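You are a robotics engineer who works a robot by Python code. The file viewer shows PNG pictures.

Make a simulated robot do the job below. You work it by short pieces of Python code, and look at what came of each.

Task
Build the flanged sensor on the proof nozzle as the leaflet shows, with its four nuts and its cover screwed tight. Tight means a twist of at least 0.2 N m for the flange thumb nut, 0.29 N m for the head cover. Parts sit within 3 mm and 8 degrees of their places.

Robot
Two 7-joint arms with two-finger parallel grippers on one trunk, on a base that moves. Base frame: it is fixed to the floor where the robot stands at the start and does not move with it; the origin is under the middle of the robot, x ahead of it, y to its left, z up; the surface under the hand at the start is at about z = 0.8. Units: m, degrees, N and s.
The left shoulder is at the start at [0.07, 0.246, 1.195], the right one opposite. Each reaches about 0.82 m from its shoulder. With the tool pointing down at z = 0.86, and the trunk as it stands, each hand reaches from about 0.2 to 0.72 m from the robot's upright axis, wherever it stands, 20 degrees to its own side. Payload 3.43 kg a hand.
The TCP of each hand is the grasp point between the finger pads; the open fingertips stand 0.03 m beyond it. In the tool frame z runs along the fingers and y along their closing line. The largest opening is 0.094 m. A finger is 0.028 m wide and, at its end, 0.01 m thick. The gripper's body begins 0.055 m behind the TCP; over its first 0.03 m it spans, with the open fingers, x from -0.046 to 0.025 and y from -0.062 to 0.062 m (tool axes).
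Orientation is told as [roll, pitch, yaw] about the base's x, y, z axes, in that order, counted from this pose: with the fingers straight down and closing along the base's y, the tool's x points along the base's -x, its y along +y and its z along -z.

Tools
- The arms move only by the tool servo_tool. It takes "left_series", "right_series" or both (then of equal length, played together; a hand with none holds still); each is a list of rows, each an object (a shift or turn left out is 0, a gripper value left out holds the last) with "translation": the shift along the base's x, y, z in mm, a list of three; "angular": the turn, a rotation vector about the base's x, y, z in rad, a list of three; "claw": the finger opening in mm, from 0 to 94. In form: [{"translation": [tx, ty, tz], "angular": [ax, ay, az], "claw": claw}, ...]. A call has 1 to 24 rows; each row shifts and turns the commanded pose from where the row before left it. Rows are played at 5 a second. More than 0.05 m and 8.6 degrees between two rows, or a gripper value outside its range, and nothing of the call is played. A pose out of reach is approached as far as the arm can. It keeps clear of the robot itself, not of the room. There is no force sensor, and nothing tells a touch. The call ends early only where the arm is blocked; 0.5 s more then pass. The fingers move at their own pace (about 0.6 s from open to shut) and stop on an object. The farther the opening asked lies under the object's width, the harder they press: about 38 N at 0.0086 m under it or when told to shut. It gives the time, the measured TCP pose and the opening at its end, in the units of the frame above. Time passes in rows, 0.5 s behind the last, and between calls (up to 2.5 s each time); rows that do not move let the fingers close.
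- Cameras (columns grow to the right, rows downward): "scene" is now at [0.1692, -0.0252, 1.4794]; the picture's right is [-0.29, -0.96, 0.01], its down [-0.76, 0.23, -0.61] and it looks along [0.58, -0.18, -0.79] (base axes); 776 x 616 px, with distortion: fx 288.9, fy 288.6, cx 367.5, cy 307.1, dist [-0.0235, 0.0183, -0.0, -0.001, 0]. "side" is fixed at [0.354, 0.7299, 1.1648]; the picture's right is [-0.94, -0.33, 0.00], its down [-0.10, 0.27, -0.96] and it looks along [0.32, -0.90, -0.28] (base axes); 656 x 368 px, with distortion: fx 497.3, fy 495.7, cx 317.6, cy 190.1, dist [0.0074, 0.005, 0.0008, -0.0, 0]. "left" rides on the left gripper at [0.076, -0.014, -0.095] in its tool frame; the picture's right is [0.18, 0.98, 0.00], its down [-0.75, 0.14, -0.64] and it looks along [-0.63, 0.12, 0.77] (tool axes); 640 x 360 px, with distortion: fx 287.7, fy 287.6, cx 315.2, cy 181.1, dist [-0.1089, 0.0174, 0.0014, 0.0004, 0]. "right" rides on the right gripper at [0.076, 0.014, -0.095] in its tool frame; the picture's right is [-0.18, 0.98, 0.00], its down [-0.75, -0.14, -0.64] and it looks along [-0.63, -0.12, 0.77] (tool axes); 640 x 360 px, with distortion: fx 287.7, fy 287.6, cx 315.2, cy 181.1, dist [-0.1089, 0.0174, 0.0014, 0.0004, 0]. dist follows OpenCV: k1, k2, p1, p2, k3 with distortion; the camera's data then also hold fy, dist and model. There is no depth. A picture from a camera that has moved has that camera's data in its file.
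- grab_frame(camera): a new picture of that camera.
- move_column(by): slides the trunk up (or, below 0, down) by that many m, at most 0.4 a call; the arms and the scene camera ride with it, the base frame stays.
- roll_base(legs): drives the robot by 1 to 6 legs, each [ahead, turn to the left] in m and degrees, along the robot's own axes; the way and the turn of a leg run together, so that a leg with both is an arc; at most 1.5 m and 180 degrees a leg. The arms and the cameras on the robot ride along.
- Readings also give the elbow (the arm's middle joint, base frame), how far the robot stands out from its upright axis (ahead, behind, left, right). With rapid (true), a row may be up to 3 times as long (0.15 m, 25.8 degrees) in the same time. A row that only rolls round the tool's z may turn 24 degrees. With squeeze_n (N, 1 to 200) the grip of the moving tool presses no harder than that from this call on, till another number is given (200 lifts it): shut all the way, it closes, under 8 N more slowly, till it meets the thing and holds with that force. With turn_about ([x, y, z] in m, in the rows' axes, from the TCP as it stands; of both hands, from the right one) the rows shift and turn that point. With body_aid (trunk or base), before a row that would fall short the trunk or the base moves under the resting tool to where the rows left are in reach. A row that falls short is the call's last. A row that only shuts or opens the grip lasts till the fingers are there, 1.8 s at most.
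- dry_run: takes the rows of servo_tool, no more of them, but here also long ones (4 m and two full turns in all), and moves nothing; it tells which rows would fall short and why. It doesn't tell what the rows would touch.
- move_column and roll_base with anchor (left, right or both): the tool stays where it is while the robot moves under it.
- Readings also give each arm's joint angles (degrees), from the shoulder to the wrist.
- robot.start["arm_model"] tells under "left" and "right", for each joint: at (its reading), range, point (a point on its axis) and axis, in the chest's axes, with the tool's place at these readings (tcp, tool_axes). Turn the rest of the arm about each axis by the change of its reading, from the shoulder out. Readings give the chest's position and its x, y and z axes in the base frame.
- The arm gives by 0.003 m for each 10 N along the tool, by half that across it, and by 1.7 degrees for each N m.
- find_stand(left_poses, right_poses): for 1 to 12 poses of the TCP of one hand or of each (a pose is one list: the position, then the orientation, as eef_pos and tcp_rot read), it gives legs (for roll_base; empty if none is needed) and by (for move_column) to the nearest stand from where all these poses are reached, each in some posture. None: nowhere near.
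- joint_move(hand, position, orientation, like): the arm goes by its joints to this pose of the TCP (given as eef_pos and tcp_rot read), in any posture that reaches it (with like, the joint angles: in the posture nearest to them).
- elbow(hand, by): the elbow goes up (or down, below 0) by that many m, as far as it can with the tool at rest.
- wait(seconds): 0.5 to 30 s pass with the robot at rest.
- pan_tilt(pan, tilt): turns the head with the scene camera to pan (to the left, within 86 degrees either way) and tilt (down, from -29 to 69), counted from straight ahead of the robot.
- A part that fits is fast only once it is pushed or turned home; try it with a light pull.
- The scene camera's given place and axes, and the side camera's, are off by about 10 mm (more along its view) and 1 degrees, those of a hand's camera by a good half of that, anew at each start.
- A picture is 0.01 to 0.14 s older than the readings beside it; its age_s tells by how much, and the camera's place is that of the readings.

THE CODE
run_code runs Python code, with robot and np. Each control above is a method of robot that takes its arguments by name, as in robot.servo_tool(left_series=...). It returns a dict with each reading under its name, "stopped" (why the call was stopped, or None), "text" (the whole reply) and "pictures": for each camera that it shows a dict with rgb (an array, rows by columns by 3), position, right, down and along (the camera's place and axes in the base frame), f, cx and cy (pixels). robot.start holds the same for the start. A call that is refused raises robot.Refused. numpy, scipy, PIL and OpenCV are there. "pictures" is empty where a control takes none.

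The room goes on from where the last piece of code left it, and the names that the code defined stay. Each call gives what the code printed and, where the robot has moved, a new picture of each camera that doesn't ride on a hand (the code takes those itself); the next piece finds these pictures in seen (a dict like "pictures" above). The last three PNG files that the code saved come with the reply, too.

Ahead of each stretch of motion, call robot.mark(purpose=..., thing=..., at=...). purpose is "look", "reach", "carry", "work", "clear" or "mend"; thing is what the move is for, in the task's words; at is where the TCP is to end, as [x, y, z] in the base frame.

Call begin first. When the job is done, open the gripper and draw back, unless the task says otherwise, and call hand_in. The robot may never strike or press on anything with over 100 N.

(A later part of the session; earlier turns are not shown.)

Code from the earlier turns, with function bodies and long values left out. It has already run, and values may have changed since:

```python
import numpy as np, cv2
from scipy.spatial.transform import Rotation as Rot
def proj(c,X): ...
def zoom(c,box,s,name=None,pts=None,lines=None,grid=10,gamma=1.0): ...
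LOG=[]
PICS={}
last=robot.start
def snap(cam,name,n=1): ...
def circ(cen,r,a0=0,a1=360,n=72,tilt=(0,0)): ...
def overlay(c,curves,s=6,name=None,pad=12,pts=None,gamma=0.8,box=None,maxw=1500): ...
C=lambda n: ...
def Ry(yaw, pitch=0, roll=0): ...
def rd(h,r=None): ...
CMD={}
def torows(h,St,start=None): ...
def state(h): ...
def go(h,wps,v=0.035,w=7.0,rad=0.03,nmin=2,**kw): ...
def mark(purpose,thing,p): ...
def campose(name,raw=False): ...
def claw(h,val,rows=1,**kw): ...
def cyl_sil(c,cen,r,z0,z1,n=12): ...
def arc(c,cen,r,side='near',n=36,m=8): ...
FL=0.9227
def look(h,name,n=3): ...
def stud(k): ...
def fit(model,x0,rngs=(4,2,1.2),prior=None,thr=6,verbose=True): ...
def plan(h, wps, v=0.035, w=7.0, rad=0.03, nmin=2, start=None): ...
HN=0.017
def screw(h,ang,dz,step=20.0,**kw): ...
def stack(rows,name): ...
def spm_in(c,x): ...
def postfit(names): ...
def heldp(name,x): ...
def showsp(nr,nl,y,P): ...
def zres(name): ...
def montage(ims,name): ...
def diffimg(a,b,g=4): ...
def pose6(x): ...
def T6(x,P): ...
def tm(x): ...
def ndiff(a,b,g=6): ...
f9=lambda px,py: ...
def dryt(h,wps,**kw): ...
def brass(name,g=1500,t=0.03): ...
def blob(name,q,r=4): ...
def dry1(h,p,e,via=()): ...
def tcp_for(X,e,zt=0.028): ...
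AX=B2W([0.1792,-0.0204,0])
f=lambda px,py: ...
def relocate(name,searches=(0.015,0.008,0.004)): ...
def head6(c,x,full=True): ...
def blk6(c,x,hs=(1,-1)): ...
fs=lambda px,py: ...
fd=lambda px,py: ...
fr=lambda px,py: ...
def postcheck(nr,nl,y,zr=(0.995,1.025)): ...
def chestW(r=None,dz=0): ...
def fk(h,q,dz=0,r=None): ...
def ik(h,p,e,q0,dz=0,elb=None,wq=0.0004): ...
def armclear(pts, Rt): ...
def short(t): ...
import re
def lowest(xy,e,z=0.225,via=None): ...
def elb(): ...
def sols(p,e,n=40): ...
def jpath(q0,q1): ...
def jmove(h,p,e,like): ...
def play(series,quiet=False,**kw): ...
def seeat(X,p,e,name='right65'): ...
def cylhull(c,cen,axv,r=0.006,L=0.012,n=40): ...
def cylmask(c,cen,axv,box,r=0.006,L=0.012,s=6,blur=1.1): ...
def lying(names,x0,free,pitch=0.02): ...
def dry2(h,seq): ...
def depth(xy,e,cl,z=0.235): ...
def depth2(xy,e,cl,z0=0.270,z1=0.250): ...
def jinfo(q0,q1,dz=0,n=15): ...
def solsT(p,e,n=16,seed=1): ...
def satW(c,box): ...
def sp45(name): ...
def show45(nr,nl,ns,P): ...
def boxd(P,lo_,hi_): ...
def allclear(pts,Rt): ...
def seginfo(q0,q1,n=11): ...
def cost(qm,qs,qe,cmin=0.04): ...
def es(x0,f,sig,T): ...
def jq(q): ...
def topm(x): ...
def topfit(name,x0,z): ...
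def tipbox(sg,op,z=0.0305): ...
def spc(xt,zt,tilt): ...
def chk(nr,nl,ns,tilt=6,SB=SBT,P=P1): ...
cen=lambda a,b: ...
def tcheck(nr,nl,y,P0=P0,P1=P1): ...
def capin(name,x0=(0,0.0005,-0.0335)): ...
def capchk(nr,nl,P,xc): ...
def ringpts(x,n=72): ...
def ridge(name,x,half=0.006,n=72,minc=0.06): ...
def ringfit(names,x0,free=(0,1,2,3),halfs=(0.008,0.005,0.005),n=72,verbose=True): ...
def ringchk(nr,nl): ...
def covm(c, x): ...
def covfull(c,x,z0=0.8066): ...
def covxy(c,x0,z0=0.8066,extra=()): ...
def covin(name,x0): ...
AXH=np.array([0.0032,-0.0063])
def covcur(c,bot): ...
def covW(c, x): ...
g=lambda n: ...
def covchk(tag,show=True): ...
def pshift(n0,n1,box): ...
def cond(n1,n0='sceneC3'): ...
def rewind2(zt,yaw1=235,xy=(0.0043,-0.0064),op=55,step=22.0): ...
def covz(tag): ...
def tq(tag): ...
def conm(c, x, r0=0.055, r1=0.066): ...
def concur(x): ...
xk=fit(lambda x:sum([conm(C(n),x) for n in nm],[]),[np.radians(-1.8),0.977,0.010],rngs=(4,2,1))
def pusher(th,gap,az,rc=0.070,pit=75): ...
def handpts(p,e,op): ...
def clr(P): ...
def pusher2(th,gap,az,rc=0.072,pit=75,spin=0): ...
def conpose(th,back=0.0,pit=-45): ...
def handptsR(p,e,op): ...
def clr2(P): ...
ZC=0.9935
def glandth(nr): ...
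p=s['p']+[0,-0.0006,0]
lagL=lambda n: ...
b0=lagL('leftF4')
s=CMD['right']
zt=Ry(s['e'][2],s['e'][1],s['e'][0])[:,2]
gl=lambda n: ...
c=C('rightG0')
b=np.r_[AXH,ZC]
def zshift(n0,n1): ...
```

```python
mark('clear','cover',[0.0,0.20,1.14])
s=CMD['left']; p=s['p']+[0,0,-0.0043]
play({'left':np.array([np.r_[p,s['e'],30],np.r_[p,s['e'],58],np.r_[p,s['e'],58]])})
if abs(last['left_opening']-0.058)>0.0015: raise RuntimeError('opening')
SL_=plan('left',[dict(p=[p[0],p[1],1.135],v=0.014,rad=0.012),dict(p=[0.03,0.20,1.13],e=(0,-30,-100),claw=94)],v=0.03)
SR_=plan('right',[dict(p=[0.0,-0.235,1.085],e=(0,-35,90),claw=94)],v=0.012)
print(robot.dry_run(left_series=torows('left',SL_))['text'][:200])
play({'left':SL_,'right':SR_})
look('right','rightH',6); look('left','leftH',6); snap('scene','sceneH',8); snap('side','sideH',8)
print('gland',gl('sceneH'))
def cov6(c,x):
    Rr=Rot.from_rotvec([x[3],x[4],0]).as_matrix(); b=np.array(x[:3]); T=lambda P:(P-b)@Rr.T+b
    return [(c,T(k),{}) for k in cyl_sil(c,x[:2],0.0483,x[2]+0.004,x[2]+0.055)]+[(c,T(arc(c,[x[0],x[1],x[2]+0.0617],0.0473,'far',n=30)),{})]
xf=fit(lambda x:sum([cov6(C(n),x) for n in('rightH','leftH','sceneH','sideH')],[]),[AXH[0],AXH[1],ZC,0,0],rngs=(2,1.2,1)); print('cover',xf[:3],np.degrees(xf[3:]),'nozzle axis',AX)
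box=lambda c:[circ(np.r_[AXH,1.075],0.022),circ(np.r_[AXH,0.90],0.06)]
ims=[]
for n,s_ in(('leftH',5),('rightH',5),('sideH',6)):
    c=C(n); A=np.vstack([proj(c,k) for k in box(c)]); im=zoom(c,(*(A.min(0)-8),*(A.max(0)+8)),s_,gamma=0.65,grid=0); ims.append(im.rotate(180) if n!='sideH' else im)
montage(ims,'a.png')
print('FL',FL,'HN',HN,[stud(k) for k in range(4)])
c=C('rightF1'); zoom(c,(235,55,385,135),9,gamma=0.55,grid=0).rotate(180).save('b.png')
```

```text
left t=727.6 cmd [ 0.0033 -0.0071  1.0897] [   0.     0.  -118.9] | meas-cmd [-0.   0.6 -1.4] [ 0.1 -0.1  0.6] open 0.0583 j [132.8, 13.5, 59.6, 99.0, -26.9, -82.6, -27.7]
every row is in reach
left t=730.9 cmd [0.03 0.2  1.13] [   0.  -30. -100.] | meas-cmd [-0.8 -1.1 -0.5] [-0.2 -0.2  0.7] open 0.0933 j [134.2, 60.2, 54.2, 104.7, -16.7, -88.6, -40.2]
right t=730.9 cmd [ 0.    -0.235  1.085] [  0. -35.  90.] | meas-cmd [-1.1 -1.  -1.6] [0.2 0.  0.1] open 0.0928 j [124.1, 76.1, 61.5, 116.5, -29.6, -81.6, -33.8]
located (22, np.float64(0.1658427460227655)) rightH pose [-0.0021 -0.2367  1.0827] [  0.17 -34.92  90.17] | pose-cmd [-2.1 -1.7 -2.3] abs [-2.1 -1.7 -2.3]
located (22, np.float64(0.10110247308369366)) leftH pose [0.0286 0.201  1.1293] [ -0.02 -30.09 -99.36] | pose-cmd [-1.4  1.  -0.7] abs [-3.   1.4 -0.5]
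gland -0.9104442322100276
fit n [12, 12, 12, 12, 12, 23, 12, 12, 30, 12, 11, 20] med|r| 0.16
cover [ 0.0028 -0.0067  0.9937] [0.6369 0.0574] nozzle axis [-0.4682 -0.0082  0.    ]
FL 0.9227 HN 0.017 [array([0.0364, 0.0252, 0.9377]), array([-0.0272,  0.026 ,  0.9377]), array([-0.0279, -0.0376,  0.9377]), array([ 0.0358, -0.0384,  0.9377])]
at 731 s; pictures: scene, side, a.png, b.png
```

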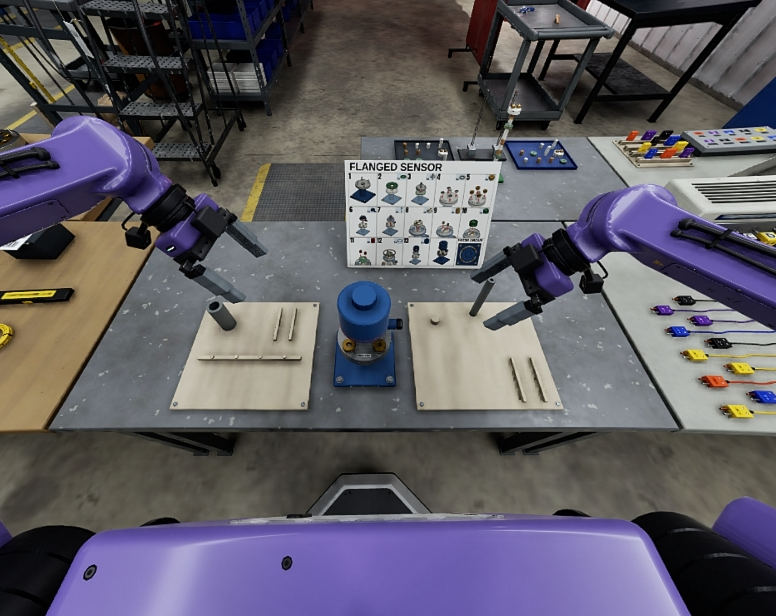

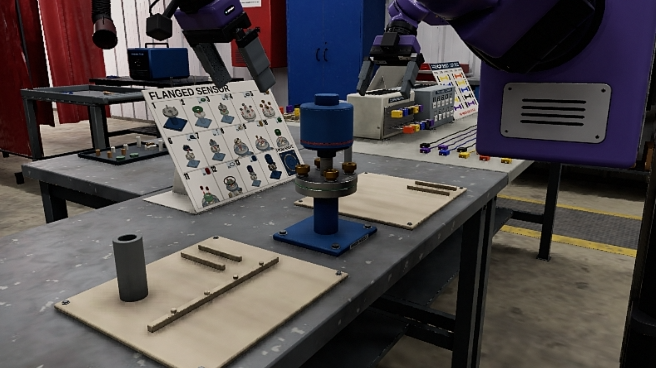

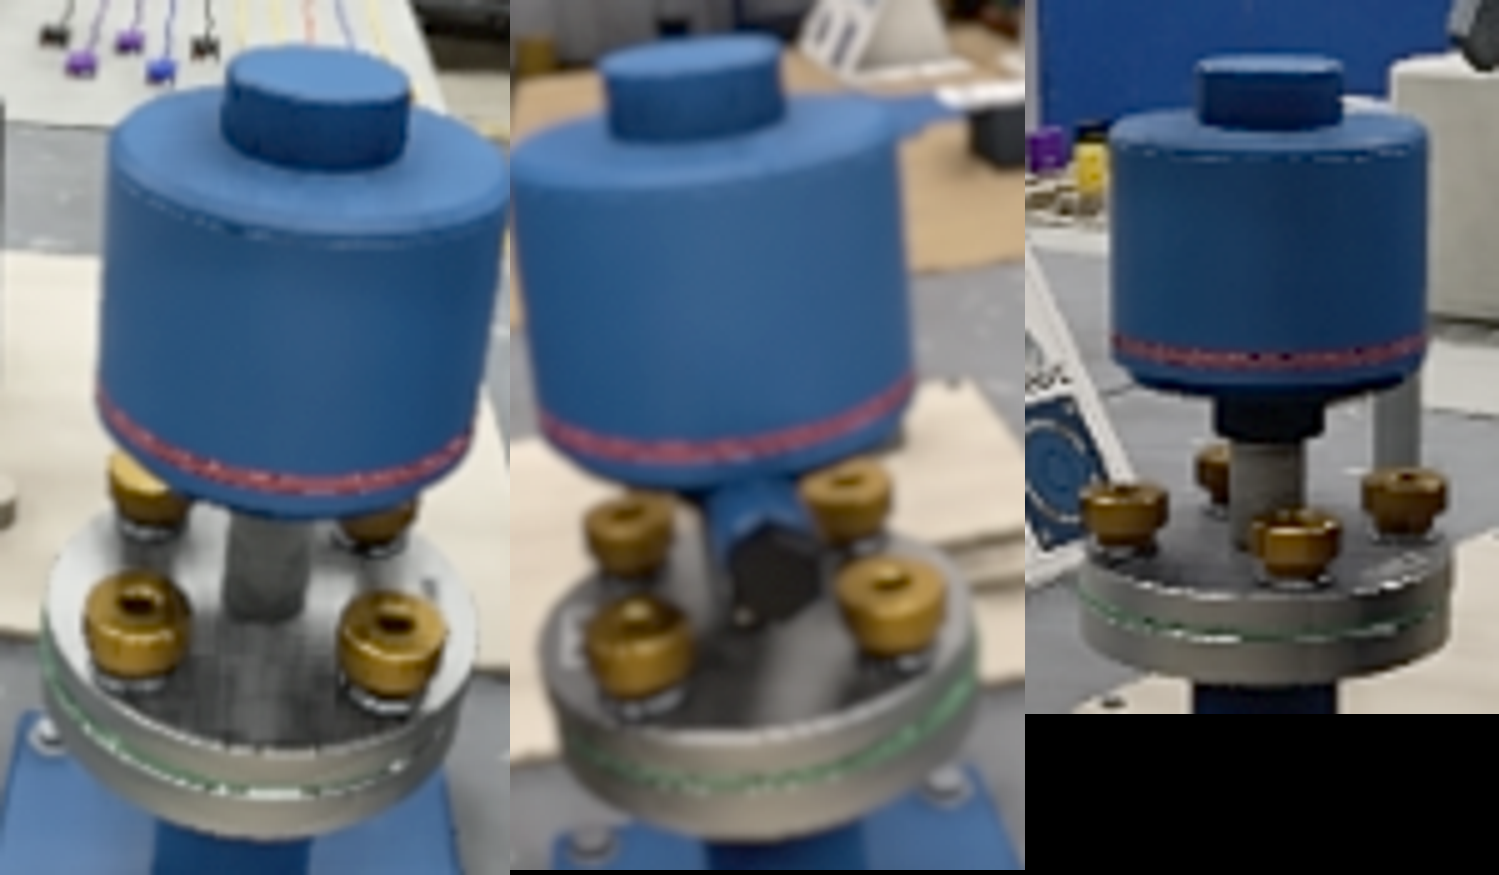

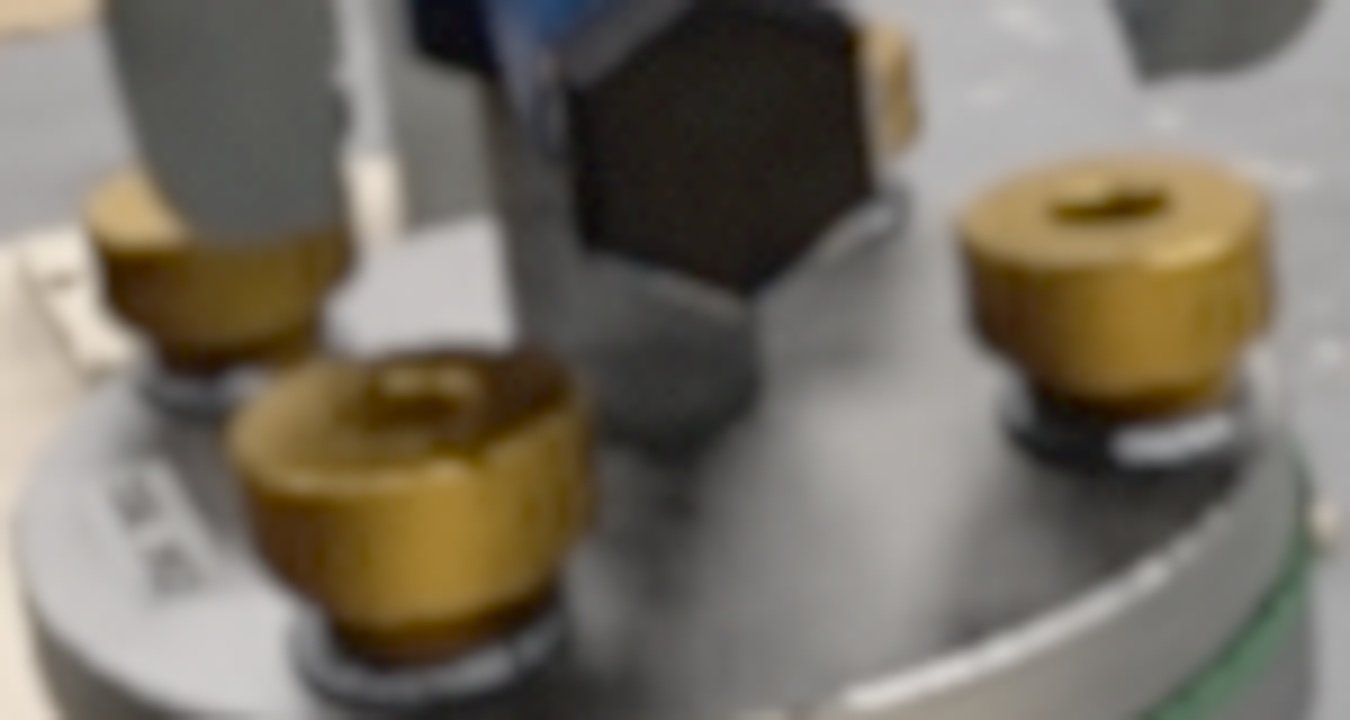

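```python
for L_ in LOG:
    if 85<L_['time']<375:
        for h in('left','right'):
            p,e=rd(h,L_)
            if np.hypot(p[0]-0.004,p[1]+0.006)<0.06 and p[2]<1.0:
                if 'cmd' in L_:
                    cm=L_['cmd'][h]; dy=(e[2]-cm['e'][2]+180)%360-180; k=int(np.argmin([np.linalg.norm(stud(j)[:2]-p[:2]) for j in range(4)]))
                    if L_['time']>125: print('%.0f %s k%d z%.4f yaw %.0f lag %.1f op %.1f cl %.0f'%(L_['time'],h[0],k,p[2],cm['e'][2],dy,L_[h+'_opening']*1e3,cm['claw']),end=' | ')
print(); print([n for n in PICS if n.startswith('left') and re.match(r'left(4\d|5\d|6\d)',n)])
```

```text
127 l k3 z0.9646 yaw -268 lag 0.1 op 26.0 cl 10 | 132 l k3 z0.9647 yaw 85 lag 0.4 op 31.8 cl 32 | 135 l k3 z0.9649 yaw -55 lag 0.5 op 25.6 cl 10 | 136 l k3 z0.9638 yaw -126 lag 0.7 op 25.7 cl 10 | 138 l k3 z0.9636 yaw -197 lag 0.8 op 25.7 cl 10 | 140 l k3 z0.9634 yaw -268 lag 0.7 op 25.8 cl 10 | 140 l k3 z0.9634 yaw -268 lag 0.7 op 25.7 cl 0 | 141 l k3 z0.9630 yaw -275 lag 0.7 op 25.7 cl 0 | 142 l k3 z0.9612 yaw -275 lag 0.2 op 31.4 cl 32 | 158 l k1 z0.9774 yaw 85 lag 0.4 op 25.8 cl 10 | 160 l k1 z0.9698 yaw 85 lag 0.4 op 25.8 cl 10 | 164 l k1 z0.9678 yaw -272 lag 0.8 op 25.8 cl 10 | 169 l k1 z0.9670 yaw 108 lag 0.5 op 31.9 cl 32 | 174 l k1 z0.9658 yaw -272 lag 0.5 op 25.4 cl 10 | 179 l k1 z0.9657 yaw 108 lag 0.9 op 31.4 cl 32 | 184 l k1 z0.9642 yaw -272 lag 0.7 op 25.7 cl 10 | 190 l k1 z0.9659 yaw 108 lag 0.7 op 31.6 cl 32 | 194 l k1 z0.9643 yaw -264 lag 1.3 op 25.8 cl 10 | 196 l k1 z0.9641 yaw -278 lag 0.9 op 25.7 cl 10 | 197 l k1 z0.9627 yaw -278 lag 0.8 op 31.7 cl 32 | 199 l k1 z0.9630 yaw -240 lag 0.7 op 31.7 cl 32 | 201 l k1 z0.9631 yaw -278 lag 0.8 op 26.1 cl 0 | 202 l k1 z0.9617 yaw -278 lag 0.8 op 31.7 cl 32 | 218 l k2 z0.9775 yaw 93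 lag 0.7 op 25.5 cl 10 | 219 l k2 z0.9698 yaw 93 lag 0.7 op 25.5 cl 10 | 223 l k2 z0.9678 yaw -274 lag 0.5 op 25.5 cl 10 | 229 l k2 z0.9679 yaw 96 lag 0.7 op 31.7 cl 32 | 234 l k2 z0.9658 yaw -274 lag 0.5 op 25.5 cl 10 | 239 l k2 z0.9664 yaw 96 lag 0.4 op 31.5 cl 32 | 244 l k2 z0.9638 yaw -274 lag 0.6 op 25.9 cl 10 | 249 l k2 z0.9639 yaw 96 lag 0.5 op 31.8 cl 32 | 254 l k2 z0.9626 yaw -274 lag 0.8 op 25.6 cl 10 | 256 l k2 z0.9621 yaw -282 lag 1.0 op 25.6 cl 10 | 256 l k2 z0.9629 yaw -282 lag 0.5 op 31.4 cl 32 | 272 l k0 z0.9771 yaw 93 lag 0.7 op 25.8 cl 10 | 274 l k0 z0.9677 yaw 93 lag 0.6 op 25.8 cl 10 | 278 l k0 z0.9674 yaw -273 lag 0.5 op 26.0 cl 10 | 283 l k0 z0.9660 yaw 95 lag 0.6 op 31.8 cl 32 | 288 l k0 z0.9648 yaw -273 lag 0.6 op 25.7 cl 10 | 293 l k0 z0.9652 yaw 95 lag 0.7 op 32.0 cl 32 | 298 l k0 z0.9613 yaw -273 lag 0.6 op 25.8 cl 10 | 303 l k0 z0.9632 yaw 95 lag 0.6 op 31.6 cl 32 | 308 l k0 z0.9622 yaw -273 lag 1.3 op 25.8 cl 10 | 308 l k0 z0.9634 yaw -273 lag 0.5 op 30.7 cl 31 | 309 l k0 z0.9631 yaw -264 lag 0.6 op 30.7 cl 31 | 311 l k0 z0.9629 yaw -273 lag 1.4 op 25.9 cl 0 | 312 l k0 z0.9608 yaw -273 lag 0.8 op 31.6 cl 32 | 
['left40', 'left41_0', 'left41_1', 'left41_2', 'left41_3', 'left42', 'left43', 'left44a', 'left44b', 'left45', 'left46', 'left47', 'left48', 'left49', 'left50', 'left51', 'left52', 'left53', 'left54', 'left55', 'left56', 'left57a', 'left57b', 'left58', 'left59a', 'left59b', 'left59c', 'left59d', 'left59e', 'left60', 'left61', 'left62', 'left63a', 'left63b', 'left64', 'left65a', 'left65b', 'left65c', 'left65d', 'left65e', 'left66', 'left67', 'left68', 'left69']
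at 731 s; pictures: none, as the robot has not moved
```

```python
rows=[]
for n in PICS:
    if n.startswith('left') and 95<PICS[n]['rd']['time']<315:
        r_=PICS[n]['rd']; p,e=rd('left',r_)
        if np.hypot(p[0]-0.004,p[1]+0.006)<0.06 and p[2]<0.972:
            k=int(np.argmin([np.linalg.norm(stud(j)[:2]-p[:2]) for j in range(4)])); cm=r_.get('cmd',{}).get('left')
            pc,ec=campose(n); ycmd=cm['e'][2] if cm else np.nan
            print(n,'t%.0f k%d yaw %.0f camlag %.2f op %.1f z %.4f'%(r_['time'],k,ycmd,(ec[2]-ycmd+180)%360-180,r_['left_opening']*1e3,pc[2]))
print([ (round(L_['time']),[l for l in L_['text'].split('\n') if 'squeeze' in l.lower()]) for L_ in LOG if 60<L_['time']<315 and 'squeeze' in L_['text'].lower()][:12])
```

```text
left35 t97 k3 yaw nan camlag nan op 25.8 z 0.9675
left36 t102 k3 yaw nan camlag nan op 31.7 z 0.9688
left37 t105 k3 yaw nan camlag nan op 25.7 z 0.9677
left38 t108 k3 yaw nan camlag nan op 25.7 z 0.9669
left39 t118 k3 yaw nan camlag nan op 25.9 z 0.9654
left40 t127 k3 yaw nan camlag nan op 26.0 z 0.9647
left41_0 t135 k3 yaw nan camlag nan op 25.6 z 0.9649
left41_1 t136 k3 yaw nan camlag nan op 25.7 z 0.9648
left41_2 t138 k3 yaw nan camlag nan op 25.7 z 0.9643
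left41_3 t140 k3 yaw nan camlag nan op 25.8 z 0.9635
left42 t141 k3 yaw nan camlag nan op 25.7 z 0.9635
left43 t142 k3 yaw nan camlag nan op 31.4 z 0.9622
left46 t160 k1 yaw nan camlag nan op 25.8 z 0.9709
left47 t164 k1 yaw nan camlag nan op 25.8 z 0.9693
left48 t169 k1 yaw nan camlag nan op 31.9 z 0.9684
left49 t174 k1 yaw nan camlag nan op 25.4 z 0.9663
left50 t184 k1 yaw nan camlag nan op 25.7 z 0.9644
left51 t194 k1 yaw nan camlag nan op 25.8 z 0.9644
left52 t196 k1 yaw nan camlag nan op 25.7 z 0.9643
left53 t197 k1 yaw nan camlag nan op 31.7 z 0.9635
left54 t199 k1 yaw nan camlag nan op 31.7 z 0.9633
left55 t201 k1 yaw nan camlag nan op 26.1 z 0.9633
left56 t202 k1 yaw nan camlag nan op 31.7 z 0.9625
left59a t219 k2 yaw nan camlag nan op 25.5 z 0.9697
left59b t223 k2 yaw nan camlag nan op 25.5 z 0.9685
left59c t234 k2 yaw nan camlag nan op 25.5 z 0.9667
left59d t244 k2 yaw nan camlag nan op 25.9 z 0.9648
left59e t254 k2 yaw nan camlag nan op 25.6 z 0.9628
left60 t254 k2 yaw nan camlag nan op 25.6 z 0.9628
left61 t256 k2 yaw nan camlag nan op 25.6 z 0.9628
left62 t256 k2 yaw nan camlag nan op 31.4 z 0.9629
left65a t274 k0 yaw nan camlag nan op 25.8 z 0.9683
left65b t278 k0 yaw nan camlag nan op 26.0 z 0.9675
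left65c t288 k0 yaw nan camlag nan op 25.7 z 0.9657
left65d t298 k0 yaw nan camlag nan op 25.8 z 0.9627
left65e t308 k0 yaw nan camlag nan op 25.8 z 0.9625
left66 t308 k0 yaw nan camlag nan op 25.8 z 0.9625
left67 t311 k0 yaw nan camlag nan op 25.9 z 0.9622
left68 t312 k0 yaw nan camlag nan op 31.6 z 0.9610
[]
at 731 s; pictures: none, as the robot has not moved
```

```python
for k,a,b in((3,'left42','left43'),(1,'left52','left53'),(1,'left55','left56'),(2,'left61','left62'),(0,'left67','left68')):
    d=(campose(a)[1][2]-campose(b)[1][2]+180)%360-180; print('nut',k,a,b,'spring-back %.2f deg -> %.2f Nm'%(d,d/1.7),len(PICS[a].get('sp',[])),len(PICS[b].get('sp',[])))
for n in('left51','left52','left53','left54','left55','left56','left60','left61','left62','left65e','left67','left68','left41_3','left42','left43'): print(n,campose(n)[1].round(2),end='; ')
sets=[('left41_2','left41_3','left42','left43'),('left51','left52','left54','left55'),('left59d','left60','left61','left62'),('left65d','left66','left67','left68')]
stack([[zoom(C(n),(285,105,360,175),4.6,gamma=0.7,grid=0) for n in s_] for s_ in sets],'a.png')
```

```text
nut 3 left42 left43 spring-back 0.88 deg -> 0.52 Nm 22 22
nut 1 left52 left53 spring-back 0.35 deg -> 0.21 Nm 22 21
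nut 1 left55 left56 spring-back 0.43 deg -> 0.25 Nm 20 23
nut 2 left61 left62 spring-back 0.54 deg -> 0.32 Nm 19 18
nut 0 left67 left68 spring-back 0.71 deg -> 0.42 Nm 22 22
left51 [ 0.2  -0.17 97.45]; left52 [ 0.2  -0.27 83.15]; left53 [ 0.34 -0.25 82.8 ]; left54 [  0.21  -0.06 120.19]; left55 [ 0.23  0.04 83.3 ]; left56 [ 0.22  0.18 82.86]; left60 [ 0.11 -0.14 87.08]; left61 [ 0.29  0.17 78.57]; left62 [-0.04  0.03 78.02]; left65e [ 0.14 -0.3  88.28]; left67 [ 0.3  -0.13 88.49]; left68 [ 0.41 -0.12 87.77]; left41_3 [ 0.26 -0.23 92.8 ]; left42 [ 0.15 -0.18 86.1 ]; left43 [ 0.29 -0.14 85.22];
at 731 s; pictures: a.png
```

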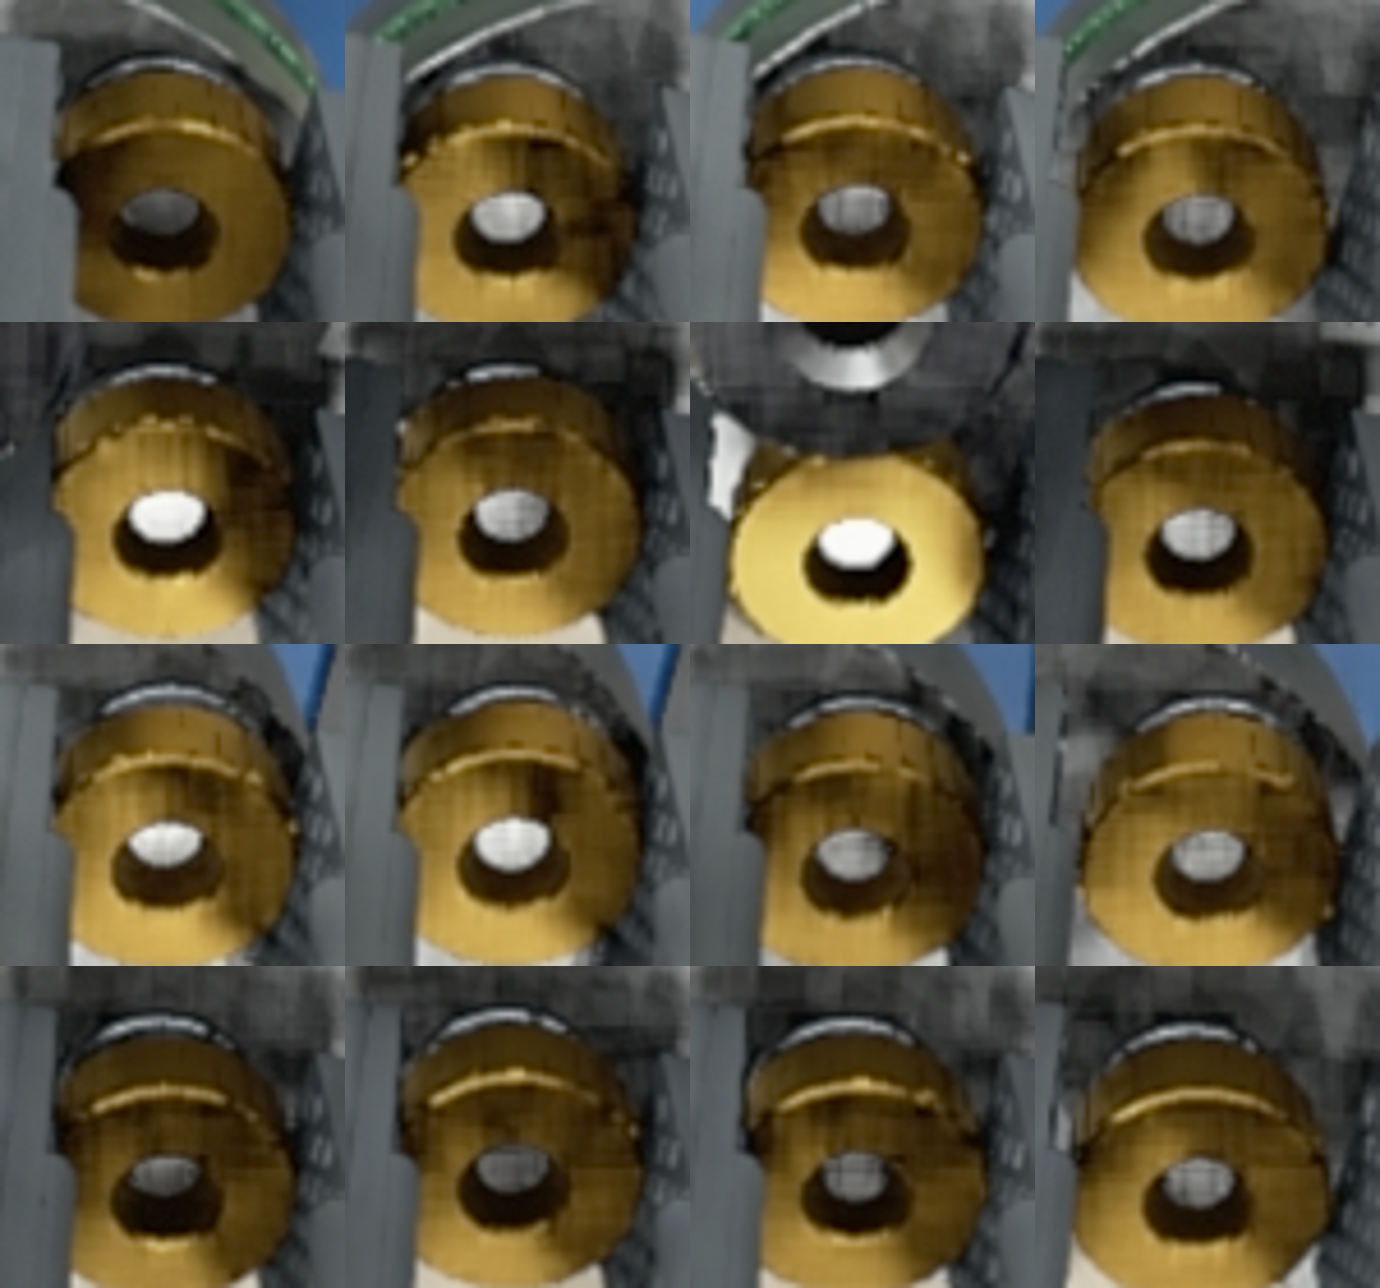

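Request:
hand_in()

```text
Handed in.
```

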